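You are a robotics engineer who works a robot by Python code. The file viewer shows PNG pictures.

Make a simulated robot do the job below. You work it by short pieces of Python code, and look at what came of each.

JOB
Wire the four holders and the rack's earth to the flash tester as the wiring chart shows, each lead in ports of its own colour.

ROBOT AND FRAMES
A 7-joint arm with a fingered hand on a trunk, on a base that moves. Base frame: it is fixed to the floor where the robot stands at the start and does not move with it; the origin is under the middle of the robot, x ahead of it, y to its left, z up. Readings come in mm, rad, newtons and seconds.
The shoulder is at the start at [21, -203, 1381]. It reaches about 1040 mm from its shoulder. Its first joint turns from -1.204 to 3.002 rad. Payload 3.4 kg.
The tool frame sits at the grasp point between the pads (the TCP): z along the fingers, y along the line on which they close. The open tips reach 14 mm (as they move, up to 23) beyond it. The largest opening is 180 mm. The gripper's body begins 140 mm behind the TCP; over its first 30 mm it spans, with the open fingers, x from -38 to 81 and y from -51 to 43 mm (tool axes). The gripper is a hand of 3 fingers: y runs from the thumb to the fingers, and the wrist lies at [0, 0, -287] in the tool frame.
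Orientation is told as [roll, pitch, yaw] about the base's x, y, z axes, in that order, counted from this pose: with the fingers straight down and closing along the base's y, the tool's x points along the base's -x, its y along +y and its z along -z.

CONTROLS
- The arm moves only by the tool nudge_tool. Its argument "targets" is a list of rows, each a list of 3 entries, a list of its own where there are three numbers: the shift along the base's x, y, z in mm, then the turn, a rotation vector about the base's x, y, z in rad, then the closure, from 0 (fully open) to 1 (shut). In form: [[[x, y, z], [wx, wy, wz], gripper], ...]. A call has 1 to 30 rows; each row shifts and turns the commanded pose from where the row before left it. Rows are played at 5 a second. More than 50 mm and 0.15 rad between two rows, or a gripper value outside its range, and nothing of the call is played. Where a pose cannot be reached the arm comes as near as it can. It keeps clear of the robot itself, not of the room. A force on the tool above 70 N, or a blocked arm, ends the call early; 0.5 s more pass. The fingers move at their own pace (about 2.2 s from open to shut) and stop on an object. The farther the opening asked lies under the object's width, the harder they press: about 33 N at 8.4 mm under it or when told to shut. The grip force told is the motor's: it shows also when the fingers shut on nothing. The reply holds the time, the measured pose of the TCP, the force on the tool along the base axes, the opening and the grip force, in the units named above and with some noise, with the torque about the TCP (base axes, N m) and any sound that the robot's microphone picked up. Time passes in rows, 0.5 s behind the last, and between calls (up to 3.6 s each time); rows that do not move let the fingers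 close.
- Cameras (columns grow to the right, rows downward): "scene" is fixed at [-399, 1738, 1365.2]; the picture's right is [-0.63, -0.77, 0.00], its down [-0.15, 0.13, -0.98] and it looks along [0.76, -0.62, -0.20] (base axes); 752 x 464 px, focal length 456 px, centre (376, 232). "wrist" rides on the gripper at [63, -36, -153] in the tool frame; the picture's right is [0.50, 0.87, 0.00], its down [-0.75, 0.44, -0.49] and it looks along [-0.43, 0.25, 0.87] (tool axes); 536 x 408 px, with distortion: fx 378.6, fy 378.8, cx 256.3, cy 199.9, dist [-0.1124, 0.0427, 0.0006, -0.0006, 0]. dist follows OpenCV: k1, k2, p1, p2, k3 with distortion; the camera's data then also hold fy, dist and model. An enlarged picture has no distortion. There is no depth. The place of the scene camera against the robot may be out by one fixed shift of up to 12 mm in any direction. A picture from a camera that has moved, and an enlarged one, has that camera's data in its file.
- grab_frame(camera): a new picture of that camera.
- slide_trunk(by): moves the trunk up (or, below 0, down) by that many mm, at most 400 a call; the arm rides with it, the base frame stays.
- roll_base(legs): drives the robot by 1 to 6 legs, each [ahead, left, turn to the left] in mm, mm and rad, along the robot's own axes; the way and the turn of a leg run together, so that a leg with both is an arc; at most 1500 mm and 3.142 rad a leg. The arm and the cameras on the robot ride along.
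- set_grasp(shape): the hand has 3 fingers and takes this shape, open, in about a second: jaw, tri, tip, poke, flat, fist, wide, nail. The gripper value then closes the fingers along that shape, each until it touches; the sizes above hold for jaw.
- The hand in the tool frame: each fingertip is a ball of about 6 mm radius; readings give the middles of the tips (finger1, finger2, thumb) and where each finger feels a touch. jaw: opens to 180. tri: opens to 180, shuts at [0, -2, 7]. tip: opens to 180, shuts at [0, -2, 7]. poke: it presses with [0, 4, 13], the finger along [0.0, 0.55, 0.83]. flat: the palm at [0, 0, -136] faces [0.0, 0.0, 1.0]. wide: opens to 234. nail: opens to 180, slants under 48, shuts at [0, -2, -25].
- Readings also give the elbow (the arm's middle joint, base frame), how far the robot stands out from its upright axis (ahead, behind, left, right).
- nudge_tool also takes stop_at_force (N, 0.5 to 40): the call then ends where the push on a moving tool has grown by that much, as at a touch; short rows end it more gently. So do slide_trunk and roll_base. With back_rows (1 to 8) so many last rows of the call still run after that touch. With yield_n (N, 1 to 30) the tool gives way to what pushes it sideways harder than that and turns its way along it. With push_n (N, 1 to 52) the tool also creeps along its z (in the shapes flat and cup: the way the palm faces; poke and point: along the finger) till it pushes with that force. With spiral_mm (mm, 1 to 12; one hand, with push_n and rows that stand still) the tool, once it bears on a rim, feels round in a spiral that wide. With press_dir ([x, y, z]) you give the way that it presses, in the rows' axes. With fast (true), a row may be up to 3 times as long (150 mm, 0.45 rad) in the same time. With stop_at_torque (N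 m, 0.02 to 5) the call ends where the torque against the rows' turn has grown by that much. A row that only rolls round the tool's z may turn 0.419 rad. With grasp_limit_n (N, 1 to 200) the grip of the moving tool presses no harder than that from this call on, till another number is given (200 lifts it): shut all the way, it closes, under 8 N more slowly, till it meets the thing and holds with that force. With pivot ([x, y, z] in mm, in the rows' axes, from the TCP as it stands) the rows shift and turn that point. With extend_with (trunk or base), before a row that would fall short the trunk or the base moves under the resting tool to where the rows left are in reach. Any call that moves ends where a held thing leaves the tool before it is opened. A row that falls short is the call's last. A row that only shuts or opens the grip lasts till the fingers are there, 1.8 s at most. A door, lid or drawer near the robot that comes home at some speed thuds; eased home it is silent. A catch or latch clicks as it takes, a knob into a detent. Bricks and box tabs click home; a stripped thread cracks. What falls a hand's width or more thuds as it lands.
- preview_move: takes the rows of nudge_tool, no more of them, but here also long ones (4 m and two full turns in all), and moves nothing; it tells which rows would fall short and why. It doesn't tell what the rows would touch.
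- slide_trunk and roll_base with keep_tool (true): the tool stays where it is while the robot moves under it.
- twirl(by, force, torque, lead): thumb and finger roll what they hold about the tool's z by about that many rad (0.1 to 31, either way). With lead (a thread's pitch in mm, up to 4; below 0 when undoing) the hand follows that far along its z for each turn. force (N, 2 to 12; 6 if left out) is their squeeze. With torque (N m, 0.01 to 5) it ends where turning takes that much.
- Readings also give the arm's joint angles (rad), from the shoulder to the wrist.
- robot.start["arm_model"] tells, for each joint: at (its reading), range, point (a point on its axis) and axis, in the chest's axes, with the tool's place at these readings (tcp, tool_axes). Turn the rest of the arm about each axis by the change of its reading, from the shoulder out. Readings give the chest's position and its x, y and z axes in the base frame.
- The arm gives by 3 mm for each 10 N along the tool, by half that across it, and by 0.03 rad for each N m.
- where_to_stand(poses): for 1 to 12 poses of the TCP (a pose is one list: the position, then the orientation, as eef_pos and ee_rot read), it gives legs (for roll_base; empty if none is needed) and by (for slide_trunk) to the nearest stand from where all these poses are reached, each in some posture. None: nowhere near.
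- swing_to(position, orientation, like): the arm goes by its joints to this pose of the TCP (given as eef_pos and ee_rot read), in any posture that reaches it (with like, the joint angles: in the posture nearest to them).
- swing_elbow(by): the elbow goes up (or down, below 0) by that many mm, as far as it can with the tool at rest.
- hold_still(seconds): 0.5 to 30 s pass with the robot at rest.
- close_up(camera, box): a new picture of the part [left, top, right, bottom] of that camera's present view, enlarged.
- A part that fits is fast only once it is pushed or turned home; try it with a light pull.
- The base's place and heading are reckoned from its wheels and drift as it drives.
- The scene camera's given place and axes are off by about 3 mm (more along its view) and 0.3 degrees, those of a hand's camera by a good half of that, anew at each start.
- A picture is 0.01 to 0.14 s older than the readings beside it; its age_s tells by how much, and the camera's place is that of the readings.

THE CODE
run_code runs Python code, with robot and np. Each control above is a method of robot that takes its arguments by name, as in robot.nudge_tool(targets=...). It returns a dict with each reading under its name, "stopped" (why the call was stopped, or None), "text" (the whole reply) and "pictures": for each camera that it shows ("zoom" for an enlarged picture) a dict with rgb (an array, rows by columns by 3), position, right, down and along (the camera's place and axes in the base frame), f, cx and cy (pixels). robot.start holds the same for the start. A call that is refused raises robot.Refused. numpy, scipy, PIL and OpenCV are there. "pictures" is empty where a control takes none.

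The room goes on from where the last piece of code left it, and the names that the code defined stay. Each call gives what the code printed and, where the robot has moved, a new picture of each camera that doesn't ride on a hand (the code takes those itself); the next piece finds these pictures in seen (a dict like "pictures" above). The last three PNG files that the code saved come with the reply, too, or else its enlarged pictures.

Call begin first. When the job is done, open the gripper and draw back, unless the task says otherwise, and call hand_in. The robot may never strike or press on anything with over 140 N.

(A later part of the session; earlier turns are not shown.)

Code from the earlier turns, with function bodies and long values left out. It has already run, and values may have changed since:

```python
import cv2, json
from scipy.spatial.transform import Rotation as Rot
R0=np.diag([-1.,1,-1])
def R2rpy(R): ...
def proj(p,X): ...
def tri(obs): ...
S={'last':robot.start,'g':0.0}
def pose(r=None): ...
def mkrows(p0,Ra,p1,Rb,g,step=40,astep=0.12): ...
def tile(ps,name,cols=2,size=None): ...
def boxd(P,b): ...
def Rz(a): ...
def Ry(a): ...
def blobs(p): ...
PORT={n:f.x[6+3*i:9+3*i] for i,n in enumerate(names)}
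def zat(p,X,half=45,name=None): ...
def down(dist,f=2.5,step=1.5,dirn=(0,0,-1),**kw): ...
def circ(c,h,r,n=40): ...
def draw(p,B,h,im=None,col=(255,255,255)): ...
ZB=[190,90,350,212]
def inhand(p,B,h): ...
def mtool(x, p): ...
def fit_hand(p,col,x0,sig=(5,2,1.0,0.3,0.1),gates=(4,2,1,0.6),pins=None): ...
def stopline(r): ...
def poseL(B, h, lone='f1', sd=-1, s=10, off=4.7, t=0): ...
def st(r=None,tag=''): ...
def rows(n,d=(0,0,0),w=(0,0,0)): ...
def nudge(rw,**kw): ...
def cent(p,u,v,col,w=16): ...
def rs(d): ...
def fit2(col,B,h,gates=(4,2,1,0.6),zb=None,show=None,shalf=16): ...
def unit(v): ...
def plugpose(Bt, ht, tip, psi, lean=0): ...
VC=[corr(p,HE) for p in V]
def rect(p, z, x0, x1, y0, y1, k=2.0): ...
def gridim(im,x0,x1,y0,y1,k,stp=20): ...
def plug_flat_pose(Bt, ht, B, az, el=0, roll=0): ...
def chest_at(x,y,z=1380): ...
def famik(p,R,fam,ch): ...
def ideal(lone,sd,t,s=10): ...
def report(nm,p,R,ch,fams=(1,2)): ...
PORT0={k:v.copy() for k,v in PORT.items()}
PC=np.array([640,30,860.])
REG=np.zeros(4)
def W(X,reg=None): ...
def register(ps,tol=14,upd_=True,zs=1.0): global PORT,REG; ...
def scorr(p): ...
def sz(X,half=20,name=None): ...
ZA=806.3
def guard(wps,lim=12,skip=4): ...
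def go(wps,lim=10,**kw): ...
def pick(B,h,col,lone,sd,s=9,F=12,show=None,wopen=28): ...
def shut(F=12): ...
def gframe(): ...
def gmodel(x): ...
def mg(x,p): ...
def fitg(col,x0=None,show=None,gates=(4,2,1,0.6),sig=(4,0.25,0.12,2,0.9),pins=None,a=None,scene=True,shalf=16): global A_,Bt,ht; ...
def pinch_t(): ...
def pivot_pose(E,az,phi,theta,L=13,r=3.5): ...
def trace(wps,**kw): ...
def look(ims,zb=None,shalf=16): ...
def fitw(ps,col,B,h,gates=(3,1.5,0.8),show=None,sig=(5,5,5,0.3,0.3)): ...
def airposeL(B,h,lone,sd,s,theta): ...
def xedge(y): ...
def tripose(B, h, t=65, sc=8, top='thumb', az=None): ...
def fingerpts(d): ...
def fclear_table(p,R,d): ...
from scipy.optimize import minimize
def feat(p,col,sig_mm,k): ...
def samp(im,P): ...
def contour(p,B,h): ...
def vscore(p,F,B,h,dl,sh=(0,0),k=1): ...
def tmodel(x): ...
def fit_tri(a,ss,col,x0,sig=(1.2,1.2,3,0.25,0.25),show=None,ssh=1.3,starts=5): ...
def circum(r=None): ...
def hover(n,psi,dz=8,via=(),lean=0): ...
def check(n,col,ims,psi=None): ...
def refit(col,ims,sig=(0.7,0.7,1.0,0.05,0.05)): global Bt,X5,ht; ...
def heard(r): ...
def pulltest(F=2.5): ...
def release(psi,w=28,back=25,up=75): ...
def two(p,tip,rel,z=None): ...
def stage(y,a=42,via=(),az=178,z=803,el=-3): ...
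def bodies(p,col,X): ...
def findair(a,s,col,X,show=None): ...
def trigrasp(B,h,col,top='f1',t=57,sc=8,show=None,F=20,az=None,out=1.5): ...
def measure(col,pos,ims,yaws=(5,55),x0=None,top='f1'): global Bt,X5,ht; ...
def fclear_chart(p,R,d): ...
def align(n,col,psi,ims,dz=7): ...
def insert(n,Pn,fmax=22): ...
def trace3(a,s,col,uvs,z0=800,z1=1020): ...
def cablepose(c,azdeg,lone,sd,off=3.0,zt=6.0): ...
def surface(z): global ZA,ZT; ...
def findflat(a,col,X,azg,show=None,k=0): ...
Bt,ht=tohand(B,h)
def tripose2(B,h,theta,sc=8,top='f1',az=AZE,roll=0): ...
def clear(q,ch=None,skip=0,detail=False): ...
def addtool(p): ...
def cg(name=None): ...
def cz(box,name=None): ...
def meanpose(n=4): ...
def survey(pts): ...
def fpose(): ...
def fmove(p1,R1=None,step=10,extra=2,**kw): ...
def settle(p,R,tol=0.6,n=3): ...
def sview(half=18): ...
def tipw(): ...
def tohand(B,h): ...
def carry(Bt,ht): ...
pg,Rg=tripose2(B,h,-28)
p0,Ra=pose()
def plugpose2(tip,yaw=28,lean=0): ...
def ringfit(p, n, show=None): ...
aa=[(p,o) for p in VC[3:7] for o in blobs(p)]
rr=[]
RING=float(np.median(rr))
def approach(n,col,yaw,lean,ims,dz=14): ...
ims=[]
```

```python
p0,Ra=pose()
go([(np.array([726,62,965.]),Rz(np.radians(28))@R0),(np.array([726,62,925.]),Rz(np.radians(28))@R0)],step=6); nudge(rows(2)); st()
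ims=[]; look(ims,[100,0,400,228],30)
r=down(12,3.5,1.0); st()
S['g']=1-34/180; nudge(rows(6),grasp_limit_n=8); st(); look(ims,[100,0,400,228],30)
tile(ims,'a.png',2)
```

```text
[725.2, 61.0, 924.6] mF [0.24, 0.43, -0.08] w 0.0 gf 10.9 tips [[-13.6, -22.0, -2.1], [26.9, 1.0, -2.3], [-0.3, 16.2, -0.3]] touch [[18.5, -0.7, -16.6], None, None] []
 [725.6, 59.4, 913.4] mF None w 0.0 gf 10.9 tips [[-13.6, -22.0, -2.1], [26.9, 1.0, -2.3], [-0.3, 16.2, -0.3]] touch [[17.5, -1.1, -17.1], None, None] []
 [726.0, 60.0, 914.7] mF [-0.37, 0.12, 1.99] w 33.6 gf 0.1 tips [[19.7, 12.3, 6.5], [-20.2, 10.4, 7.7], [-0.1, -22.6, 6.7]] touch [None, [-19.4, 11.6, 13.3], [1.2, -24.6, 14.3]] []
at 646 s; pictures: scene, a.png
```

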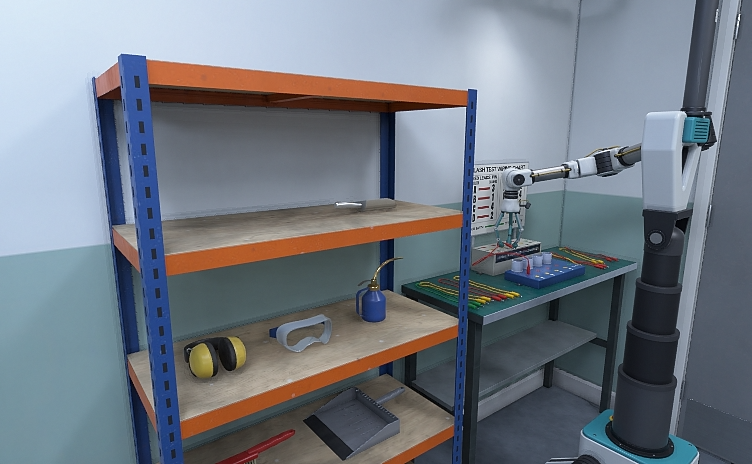

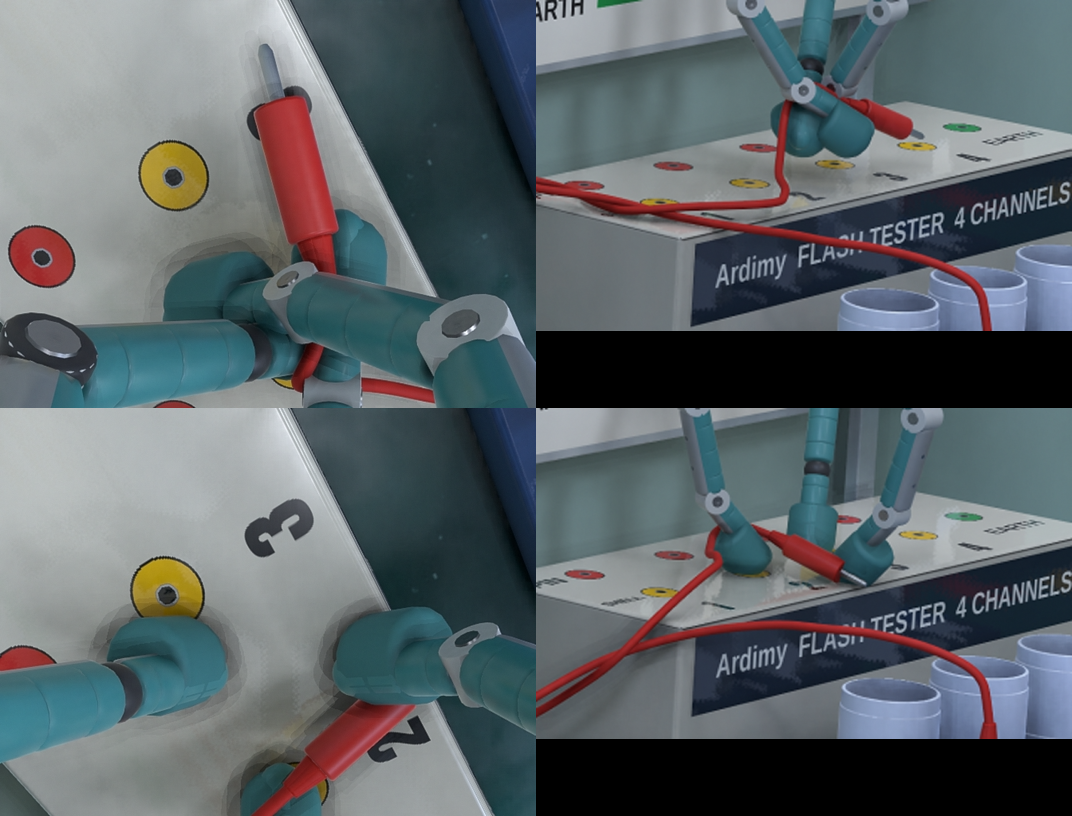

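```python
for w_,dz in [(50,8),(70,12),(90,15),(100,20)]:
    S['g']=1-w_/180; nudge(rows(2,(0,0,dz/2))+rows(1))
nudge(rows(2)); st(); ims=[]; look(ims,[90,100,450,374],35); tile(ims,'a.png',2)
```

```text
[726.3, 60.3, 968.0] mF [-0.13, 0.02, 0.17] w 100.1 gf 0.0 tips [[49.0, 28.0, 7.2], [-48.9, 28.8, 7.0], [-0.6, -56.0, 8.3]] touch None []
at 651 s; pictures: scene, a.png
```

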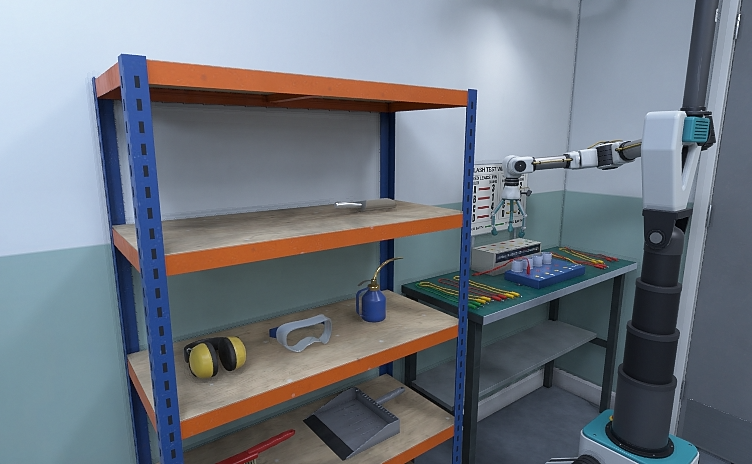

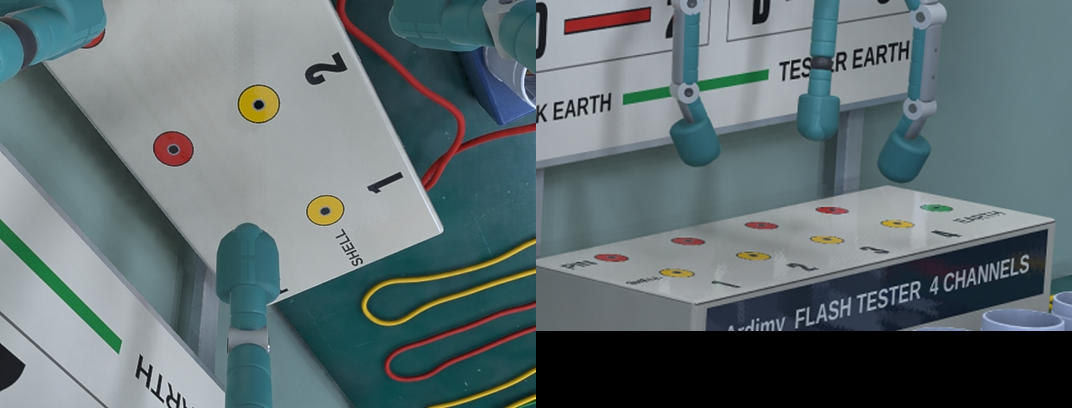

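```python
go([(np.array([680,90,1010.]),Rz(np.radians(-30))@R0)],g=0.35); nudge(rows(2))
a=cg(); 
go([(np.array([670,110,1010.]),Rz(np.radians(60))@R0)]); nudge(rows(2)); a2=cg()
tile([a,a2],'a.png',2); s=sz([650,150,850],45,'b.png')
```

```text
at 657 s; pictures: scene, a.png, b.png
```

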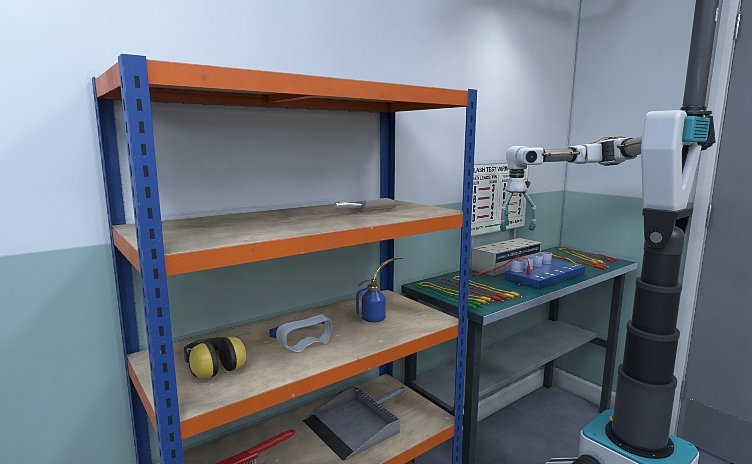

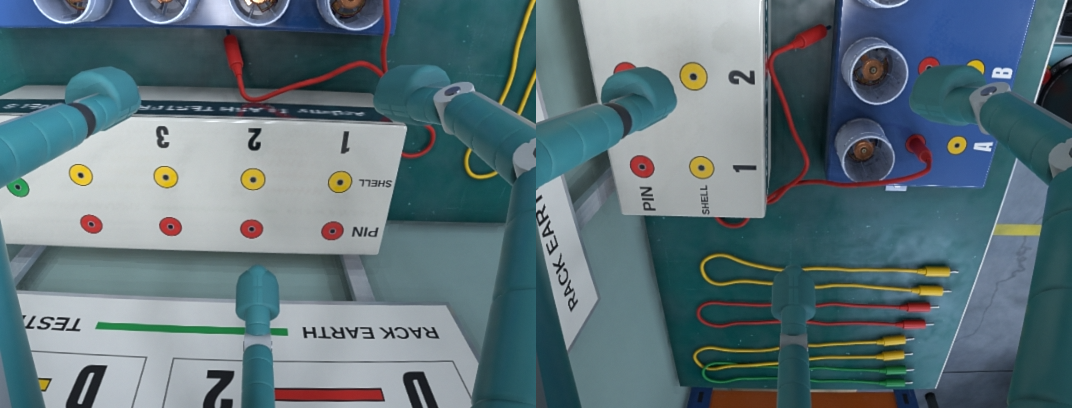

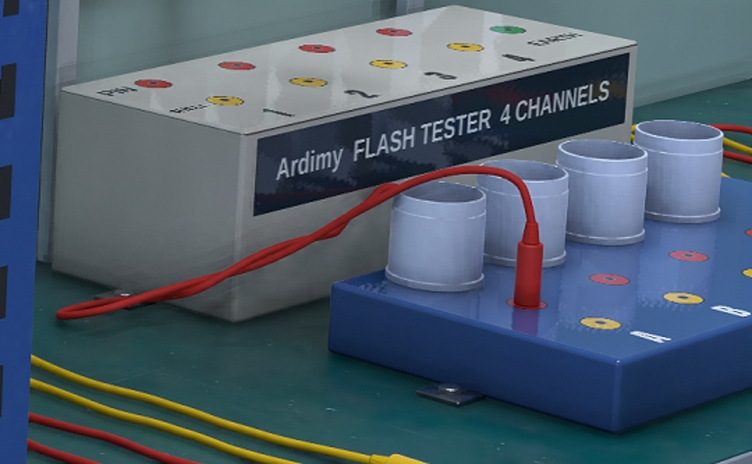

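```python
b1=zat(a2,[665,150,860],110)
go([(np.array([660,170,1000.]),Rz(np.radians(-30))@R0)],g=0.3); nudge(rows(2)); a=cg(); b2=zat(a,[665,160,860],110)
go([(np.array([650,200,1000.]),Rz(np.radians(-90))@R0)],g=0.3); nudge(rows(2)); a=cg(); b3=zat(a,[665,160,860],110)
tile([b1,b2,b3],'a.png',3)
```

```text
at 664 s; pictures: scene, a.png
```

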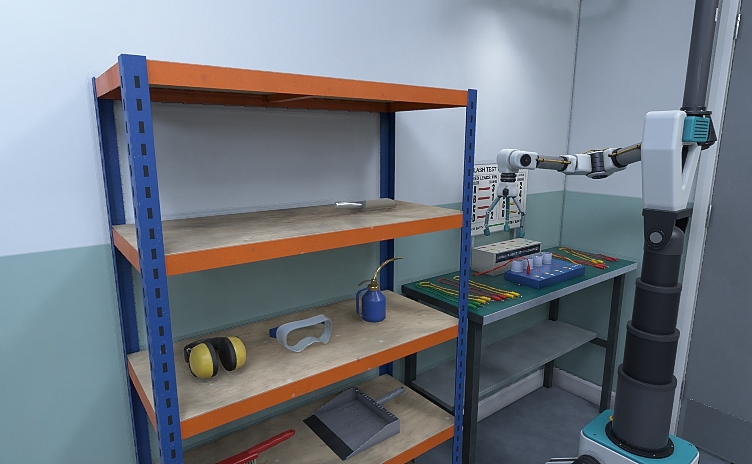

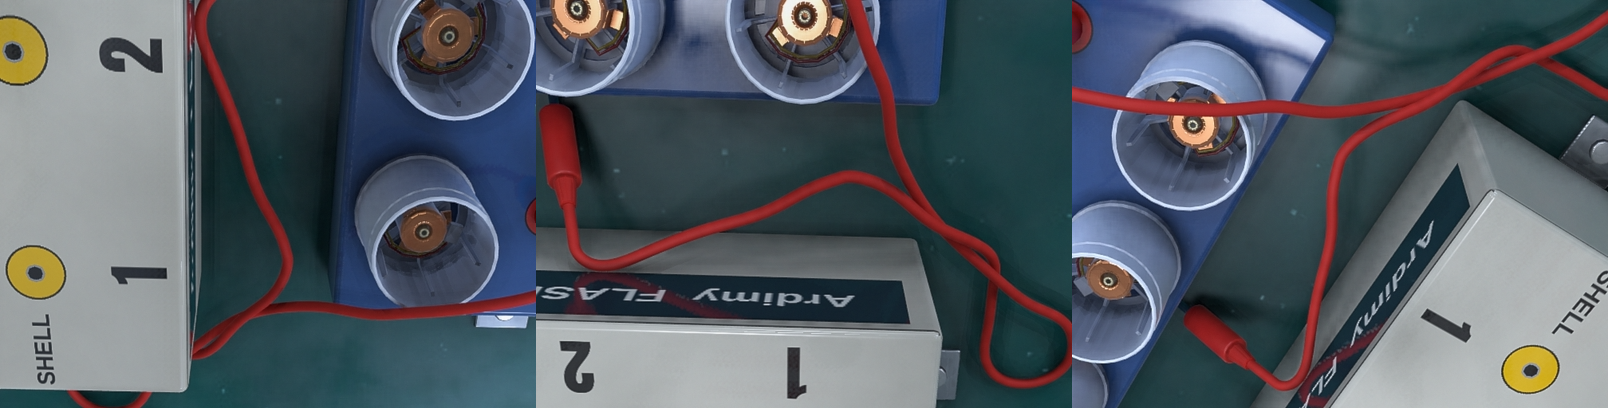

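```python
_=trace3(b2,b3,'r',[(65,264),(130,243),(190,222),(250,203),(310,177),(350,188),(385,215),(452,250),(470,380)],800,930)
print(tri([(b1,287,262),(b2,312,177),(b3,1343-1072,155)]))
print('holder A rim',tri([(b1,433,248),(b3,1186-1072,138)]))
```

```text
(np.int64(66), np.int64(268)) [[685.2, 89.8, 858.1]]
(np.int64(131), np.int64(243)) [[680.3, 110.7, 846.0], [656.6, 125.7, 923.6]]
(np.int64(189), np.int64(224)) [[673.9, 131.4, 844.7]]
(np.int64(250), np.int64(201)) [[664.9, 153.3, 848.9]]
(np.int64(311), np.int64(176)) [[661.1, 174.3, 829.5]]
(np.int64(351), np.int64(188)) [[672.4, 190.4, 800.8], [668.9, 189.6, 814.9], [665.8, 188.8, 827.8], [655.2, 186.3, 871.4]]
(np.int64(385), np.int64(209)) [[666.5, 199.0, 853.7], [647.2, 192.1, 926.0]]
(np.int64(453), np.int64(254)) [[682.4, 223.2, 853.4]]
(np.int64(466), np.int64(379)) [[748.8, 239.9, 814.7]]
(array([657.168, 174.418, 851.609]), [0.29960537768996165, 0.8489848933808065, 0.6135658787650939])
holder A rim (array([608.048, 160.51 , 873.099]), [0.5719161531951634, 0.5719161531952729])
at 664 s; pictures: none, as the robot has not moved
```

```python
def fclear_boxes(p,R,d,keys=('tester','rack')):
    P,rad=fingerpts(d); P=p+P@R.T; P0=(P-PC-REG[:3])@Rz(REG[3])+PC
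    # bench-aligned coordinates
    Q=(P0-[693,200.5,0])@Rz(-0.034); out={}
    out['tester']=float((boxd(Q,([0,-340,800],[118,0,901]))-rad).min())
    Q=(P0-[479.5,209.5,0])@Rz(-0.034); out['rack']=float((boxd(Q,([0,-340,800],[160,0,837]))-rad).min())
    out['holders']=min(float((np.hypot(np.maximum(np.hypot(*(P0[:,:2]-(PORT0[k+'r'][:2]+[51,-1.7])).T)-21,0),np.maximum(P0[:,2]-874,0))-rad).min()) for k in 'ABCD')
    return {k:round(v,1) for k,v in out.items()}
pg,Rg=cablepose([676,213,853.5],58,'f1',1,off=3.5,zt=4); print(pg,R2rpy(Rg),fclear_boxes(pg,Rg,20))
go([(pg+[0,0,110],Rg),(pg+[0,0,50],Rg)],g=1-28/180); settle(pg+[0,0,50],Rg)
nudge(rows(10,(0,0,-5))+rows(2),stop_at_force=5); st(); ims=[]; look(ims,shalf=24)
S['g']=1.0; nudge(rows(7),grasp_limit_n=7); st(); look(ims,shalf=24)
tile(ims,'a.png',2)
```

```text
[678.968 211.145 857.5  ] [ 0.     0.    -0.035] {'tester': 6.4, 'rack': 25.1, 'holders': 43.3}
 [678.8, 208.2, 856.5] mF [-0.01, 0.32, -0.24] w 29.6 gf 0.0 tips [[17.4, 10.2, 7.1], [-19.2, 9.5, 8.3], [0.1, -21.2, 6.9]] touch None []
 [678.7, 208.0, 856.4] mF [0.05, 0.0, -0.04] w 0.1 gf 7.0 tips [[5.2, 2.9, 8.2], [-3.4, 4.1, 8.1], [0.5, -3.3, 8.3]] touch None []
at 677 s; pictures: scene, a.png
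```

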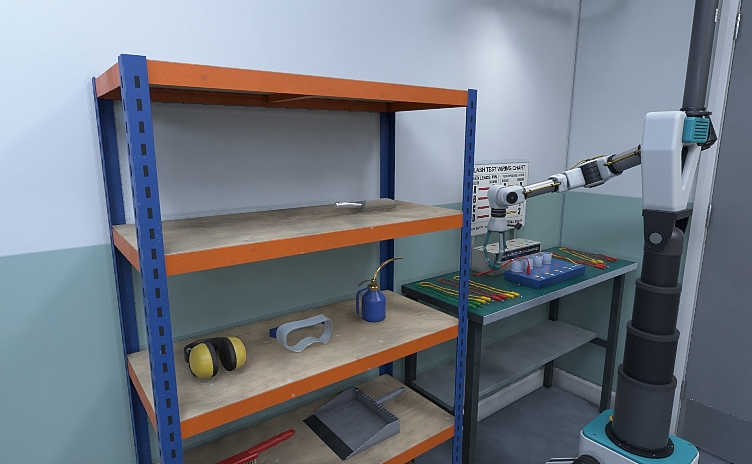

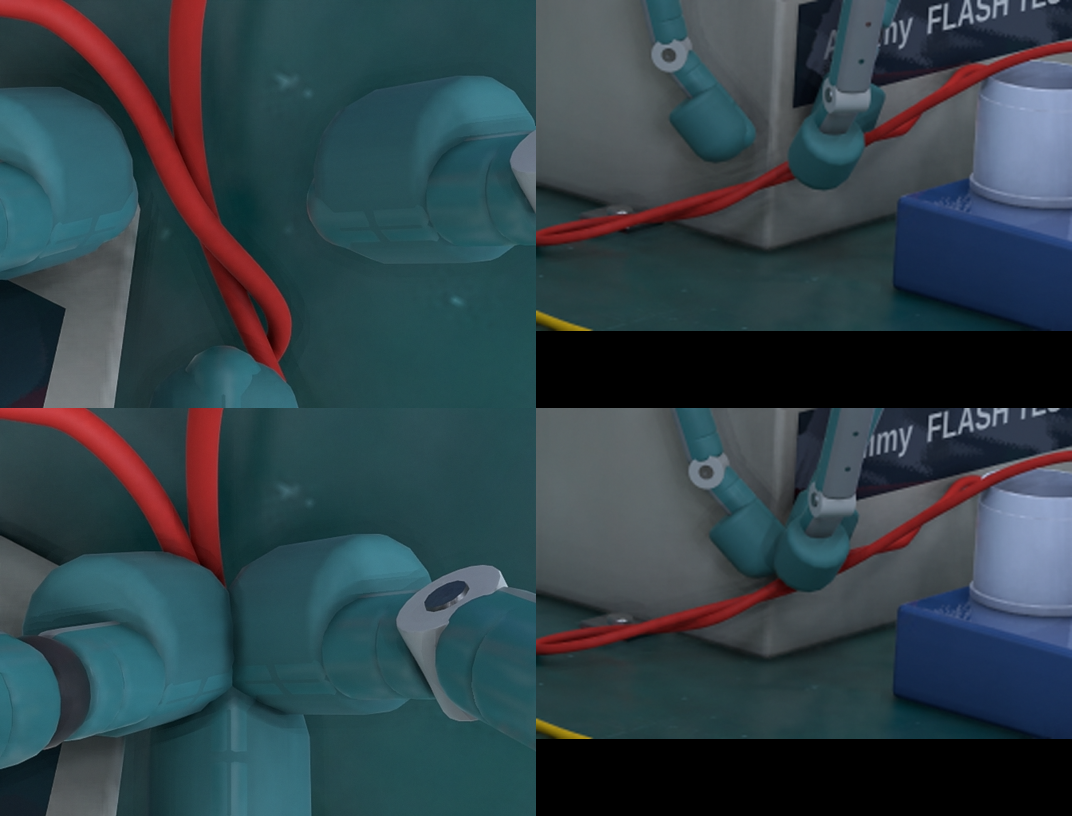

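```python
S['g']=1-28/180; nudge(rows(5)); a=cz(ZB); s=sz([680,213,845],24)
o=trace3(a,s,'r',[(165,150),(205,215),(235,265)],810,870)
c_=np.array(o[1][0]) if o[1] else None
pg,Rg=cablepose(c_,58,'f1',1,off=3.5,zt=3); print(pg,fclear_boxes(pg,Rg,20))
fmove(pg,Rg,step=3,stop_at_force=5); st(); ims=[]; look(ims,shalf=24)
S['g']=1.0; nudge(rows(7),grasp_limit_n=7); st(); look(ims,shalf=24)
tile(ims,'a.png',2)
```

```text
(np.int64(171), np.int64(144)) []
(np.int64(211), np.int64(209)) []
(np.int64(241), np.int64(259)) [[681.6, 214.6, 835.5]]
[nan nan nan] {'tester': nan, 'rack': nan, 'holders': nan}
Traceback (most recent call last):
  File "code97", line 6, in <module>
    fmove(pg,Rg,step=3,stop_at_force=5); st(); ims=[]; look(ims,shalf=24)
    ~~~~~^^^^^^^^^^^^^^^^^^^^^^^^^^^^^^
  File "code87", line 6, in fmove
    return nudge(mkrows(p0,Ra,p1,R1,S['g'],step,0.1)+rows(extra),**kw)
  File "code35", line 5, in nudge
    def nudge(rw,**kw): return upd(robot.nudge_tool(targets=rw,**kw))
                                   ~~~~~~~~~~~~~~~~^^^^^^^^^^^^^^^^^
Refused: NaN is not a number from -1500 to 1500
at 680 s; pictures: scene, 890_zoom.png, 891_zoom.png
```

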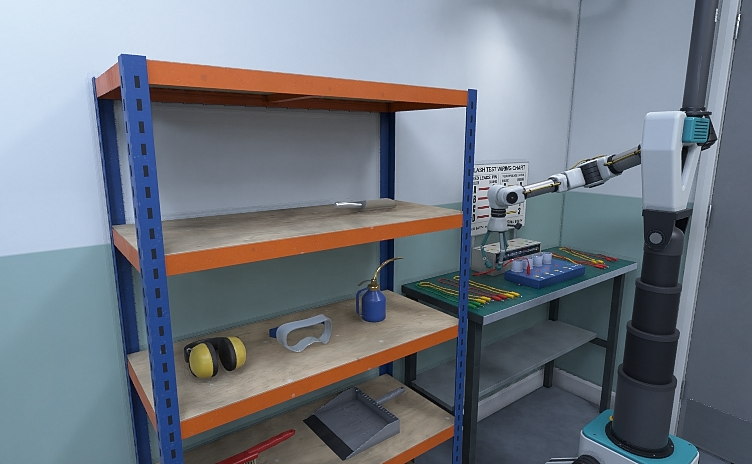

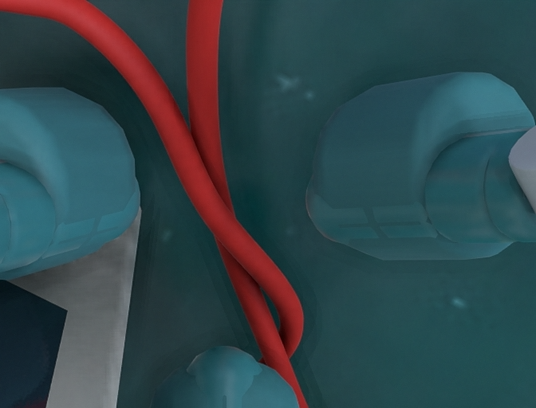

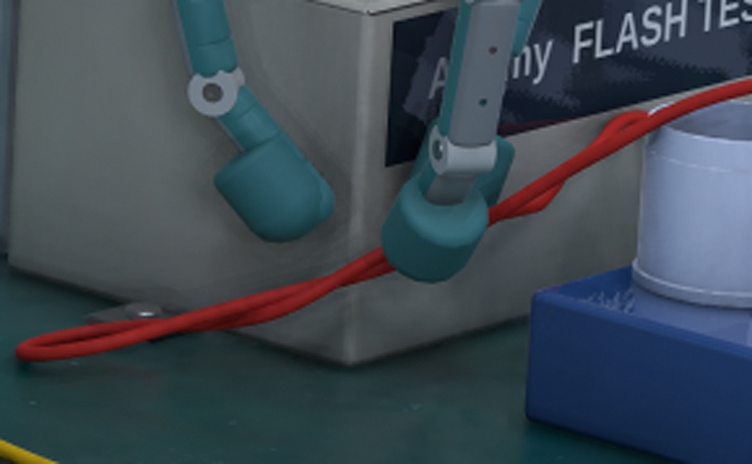

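```python
pg,Rg=cablepose([678.5,210.5,837.5],58,'f1',1,off=3.5,zt=3); print(pg,fclear_boxes(pg,Rg,20))
fmove(pg,Rg,step=3,stop_at_force=5); st(); ims=[]; look(ims,shalf=24)
S['g']=1.0; nudge(rows(7),grasp_limit_n=7); st(); look(ims,shalf=24)
r=nudge(rows(6,(-1.5,1.5,8))+rows(2),stop_at_force=6); st(); look(ims,[90,40,420,290],shalf=40)
tile(ims,'a.png',2)
```

```text
[681.468 208.645 840.5  ] {'tester': 3.8, 'rack': 20.3, 'holders': 44.6}
 [681.8, 209.0, 841.5] mF [0.07, -0.01, -0.14] w 29.0 gf 0.1 tips [[17.1, 9.4, 6.7], [-16.9, 10.3, 7.3], [0.3, -20.6, 7.0]] touch None []
 [681.8, 209.1, 841.5] mF [-0.06, -0.11, 0.18] w 0.0 gf 7.1 tips [[7.3, 5.9, 8.0], [-5.5, 4.0, 9.1], [0.5, -3.0, 8.1]] touch None []
 [675.4, 217.6, 890.4] mF [-0.22, -0.3, 0.06] w 0.0 gf 7.3 tips [[7.3, 5.9, 8.0], [-5.5, 4.0, 9.1], [0.5, -3.0, 8.1]] touch None []
at 687 s; pictures: scene, a.png
```

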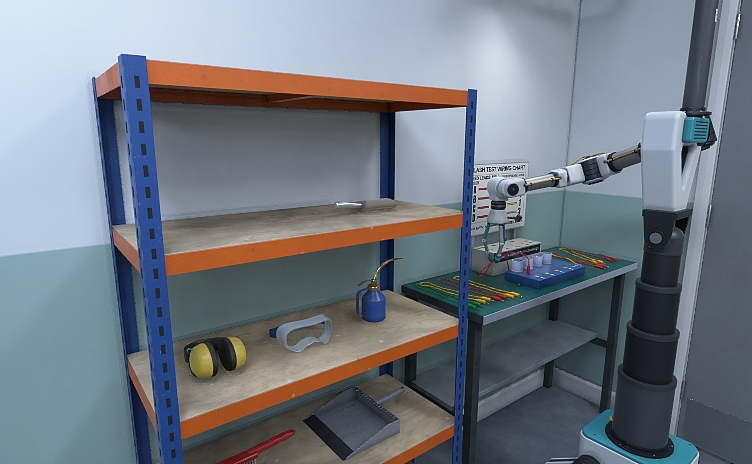

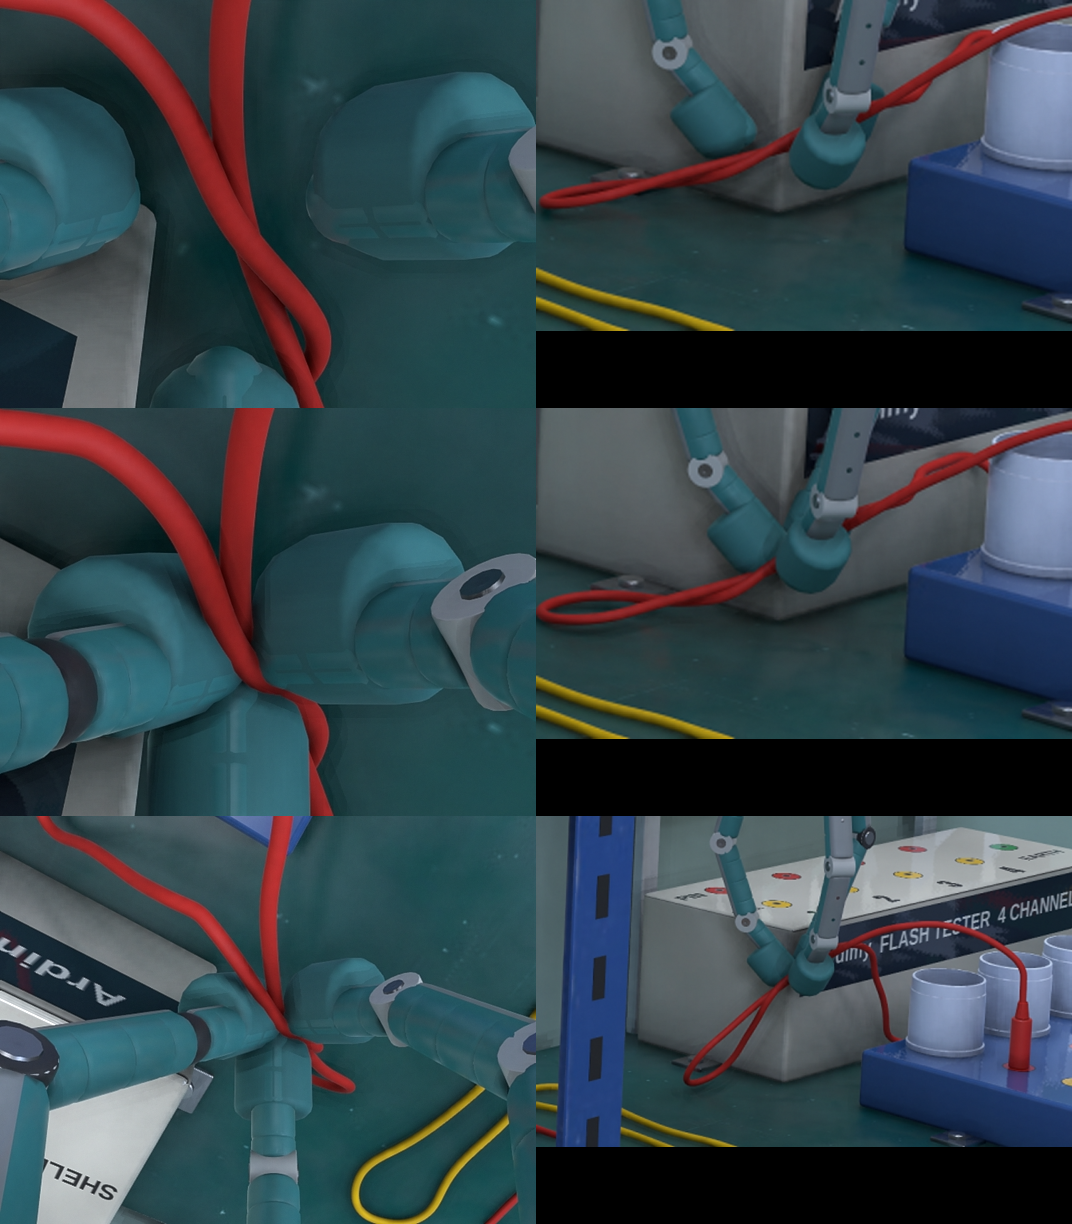

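```python
p0,Ra=pose()
r=nudge(mkrows(p0,Ra,np.array([655,320,905.]),Ra,S['g'],8)+rows(2),stop_at_force=3.5); st()
s=sz([640,240,850],55,'b.png'); a=cg('a.png')
```

```text
[658.4, 292.3, 899.9] mF None w 0.0 gf 6.7 tips [[7.3, 5.9, 8.0], [-5.1, 2.3, 8.8], [0.2, -3.7, 7.7]] touch None ["stopped in row 12: the force on the tool changed by as much as was asked; the commanded pose now lies on the row's line, as far along as the tool got"]
at 691 s; pictures: scene, b.png, a.png
```

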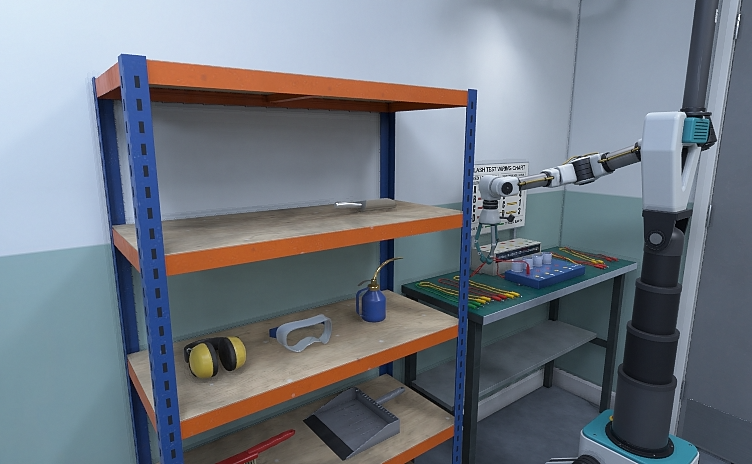

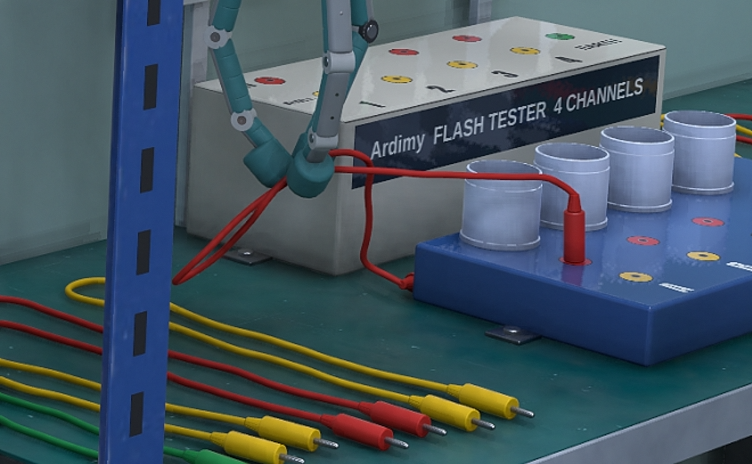

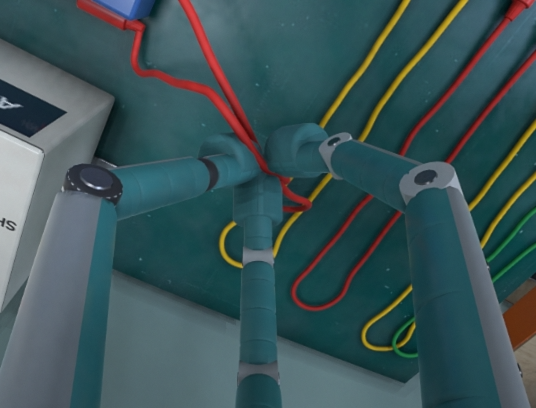

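```python
p0,Ra=pose()
for p1 in [[645,282,915],[625,285,950],[590,305,935]]:
    p0,_=pose(); r=nudge(mkrows(p0,Ra,np.array(p1,float),Ra,S['g'],8)+rows(2),stop_at_force=3.5); st()
s=sz([620,250,860],55,'b.png'); a=cg('a.png')
```

```text
[646.1, 281.0, 914.6] mF [0.11, -0.26, -0.31] w 0.0 gf 6.7 tips [[7.3, 5.9, 8.0], [-5.1, 2.3, 8.8], [0.0, -3.1, 8.4]] touch None []
 [626.2, 285.2, 949.3] mF [-0.58, -0.5, -0.57] w 0.0 gf 7.4 tips [[7.3, 5.9, 8.0], [-5.1, 2.3, 8.8], [0.0, -3.1, 8.4]] touch None []
 [588.6, 305.9, 937.0] mF [0.38, -1.15, -0.18] w 0.0 gf 6.2 tips [[7.3, 5.9, 8.0], [-5.1, 2.3, 8.8], [0.0, -3.1, 8.4]] touch None []
at 698 s; pictures: scene, b.png, a.png
```

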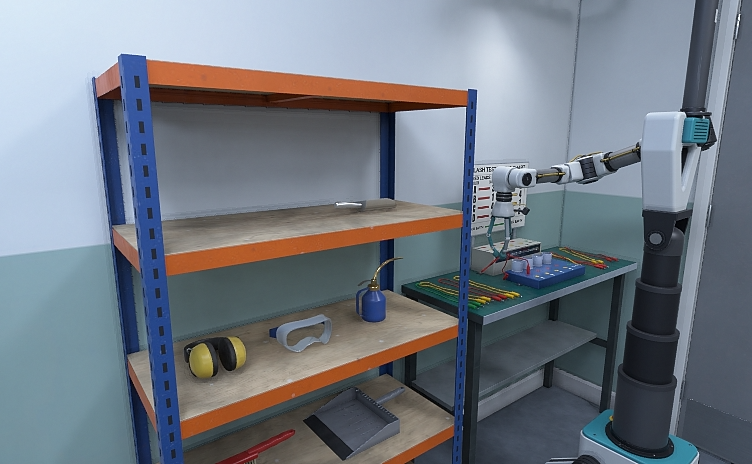

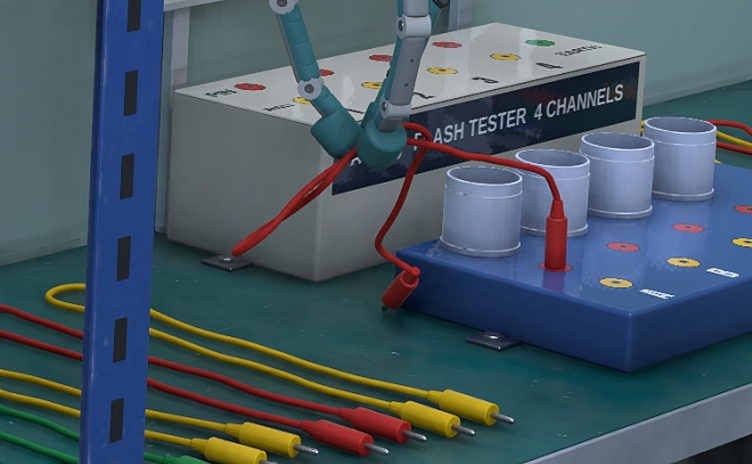

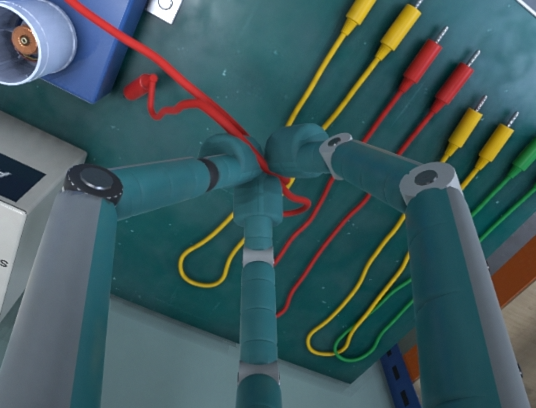

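```python
def smove(p1,R1=None,step=8,F=3.5,astep=0.06):
    p0,Ra=pose(); R1=Ra if R1 is None else R1; rw=mkrows(p0,Ra,np.array(p1,float),R1,S['g'],step,astep)
    for i in range(0,len(rw),28):
        r=nudge(rw[i:i+28]+(rows(2) if i+28>=len(rw) else []),stop_at_force=F)
        if r['stopped'] or stopline(r): print(stopline(r)); break
    return r
smove([595,285,965]); smove([600,278,965],Rz(np.radians(-50))@R0); st()
s=sz([600,250,870],55,'b.png'); a=cg('a.png')
```

```text
[600.6, 277.8, 964.9] mF [0.04, -0.58, -0.44] w 0.0 gf 7.0 tips [[7.3, 5.9, 8.0], [-5.3, 3.7, 8.4], [0.0, -3.1, 8.4]] touch None []
at 703 s; pictures: scene, b.png, a.png
```

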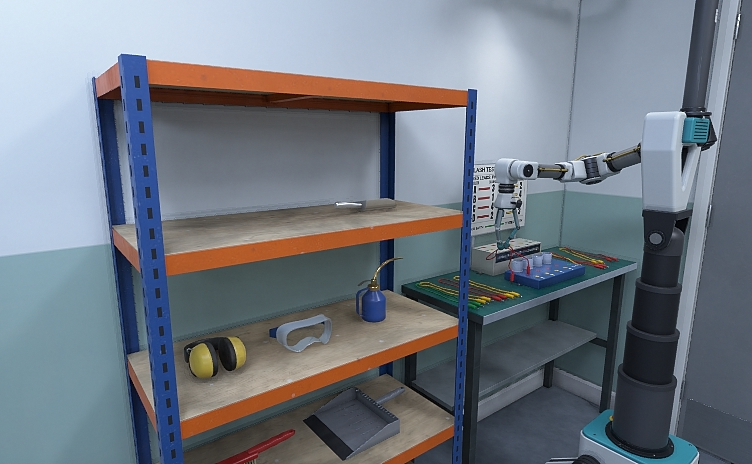

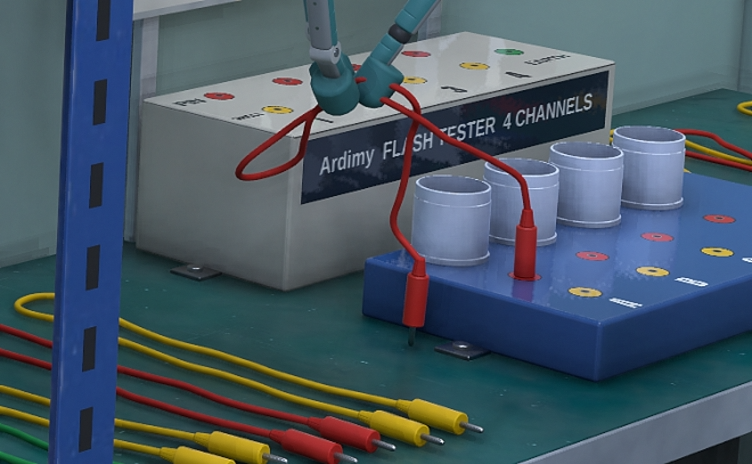

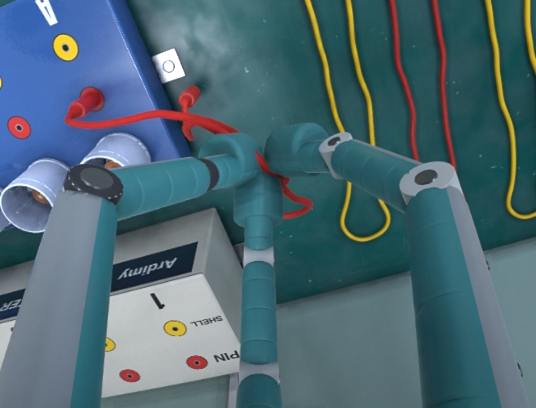

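```python
smove([560,290,968]); smove([535,298,962]); s1=sz([560,260,870],45)
smove([545,300,945]); smove([580,300,905]); smove([610,296,860]); st()
s=sz([560,260,840],45); tile([s1,s],'b.png',2); a=cg('a.png')
```

```text
["stopped in row 5: the force on the tool changed by as much as was asked; the commanded pose now lies on the row's line, as far along as the tool got"]
 [607.9, 295.4, 860.5] mF [0.49, -0.3, 0.35] w 0.0 gf 6.6 tips [[8.4, 6.4, 7.6], [-4.5, 3.3, 9.0], [0.0, -3.1, 8.4]] touch None []
at 714 s; pictures: scene, b.png, a.png
```

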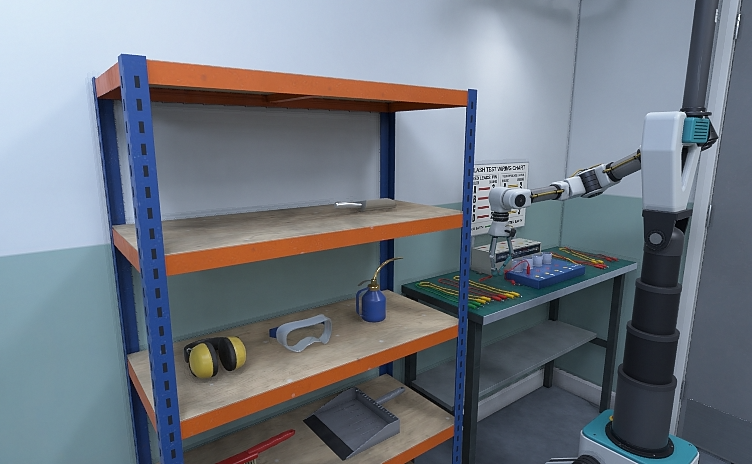

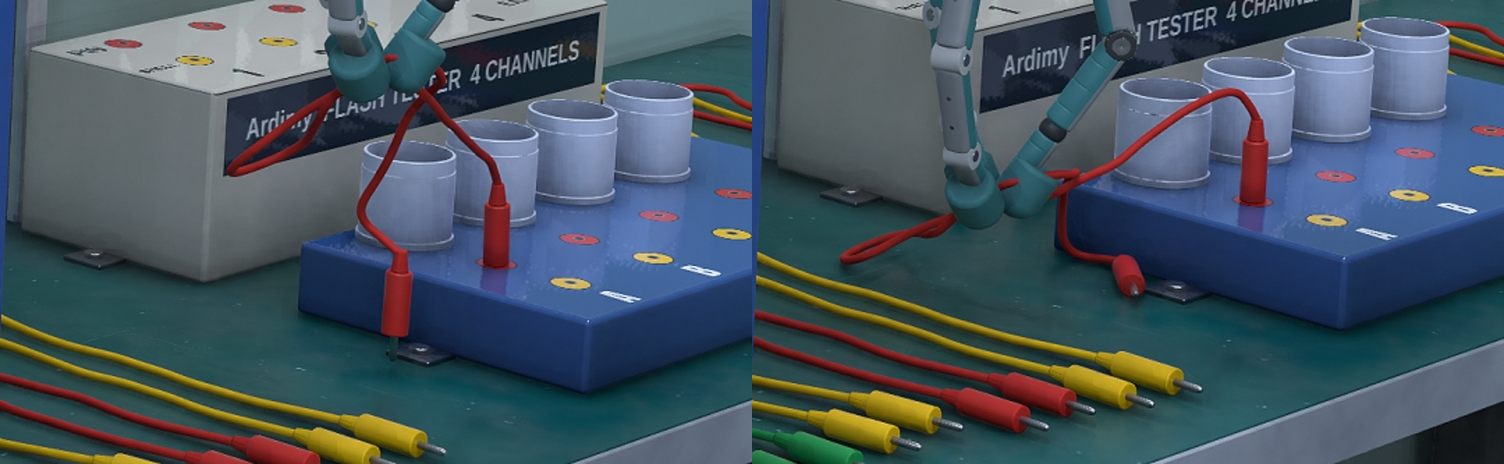

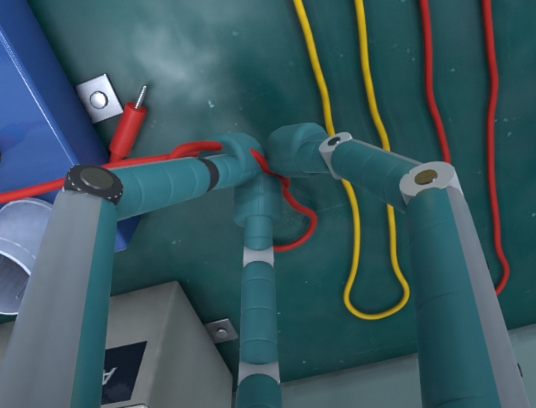

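```python
smove([590,312,900]); smove([550,318,905]); smove([505,310,900]); st()
s=sz([540,270,840],45,'b.png'); a=cg('a.png')
```

```text
["stopped in row 8: the force on the tool changed by as much as was asked; the commanded pose now lies on the row's line, as far along as the tool got"]
["stopped in row 7: the force on the tool changed by as much as was asked; the commanded pose now lies on the row's line, as far along as the tool got"]
 [518.1, 311.7, 901.5] mF None w 0.0 gf 7.5 tips [[8.6, 6.9, 8.2], [-5.2, 3.9, 9.2], [0.0, -3.1, 8.4]] touch None ["stopped in row 7: the force on the tool changed by as much as was asked; the commanded pose now lies on the row's line, as far along as the tool got"]
at 722 s; pictures: scene, b.png, a.png
```

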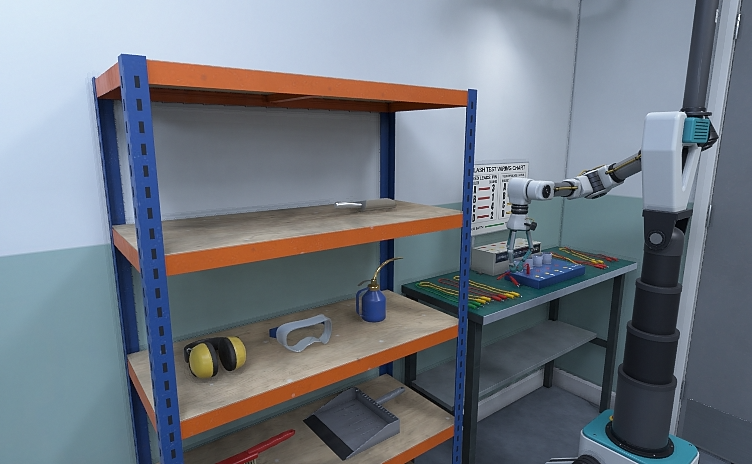

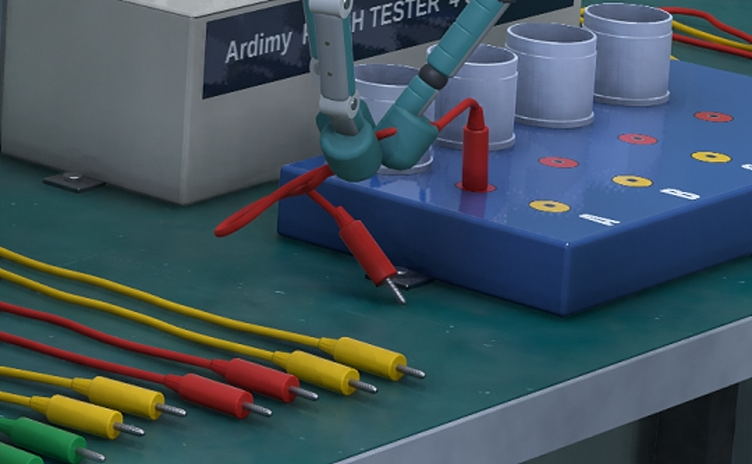

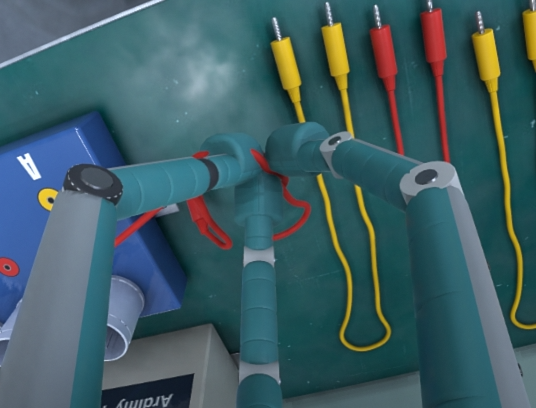

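```python
smove([508,302,870]); smove([515,298,840]); st()
S['g']=1-40/180; nudge(rows(5)); S['g']=1-60/180; nudge(rows(6,(0,0,12))+rows(2)); st()
go([(np.array([520,270,925.]),Rz(np.radians(-30))@R0)],g=0.45); nudge(rows(2))
s=sz([540,270,830],45,'b.png'); a=cg(); z=zat(a,[520,255,ZA],110); tile([a,z],'a.png',2)
```

```text
[516.4, 299.8, 838.9] mF [0.64, -2.22, 0.91] w 0.0 gf 7.0 tips [[8.6, 6.9, 8.2], [-5.2, 3.9, 9.2], [0.0, -3.1, 8.4]] touch None []
 [514.0, 299.9, 910.3] mF [0.03, -0.01, 0.35] w 60.3 gf 0.0 tips [[31.1, 18.3, 7.1], [-31.2, 18.0, 7.0], [0.3, -37.1, 7.3]] touch None []
at 733 s; pictures: scene, b.png, a.png
```

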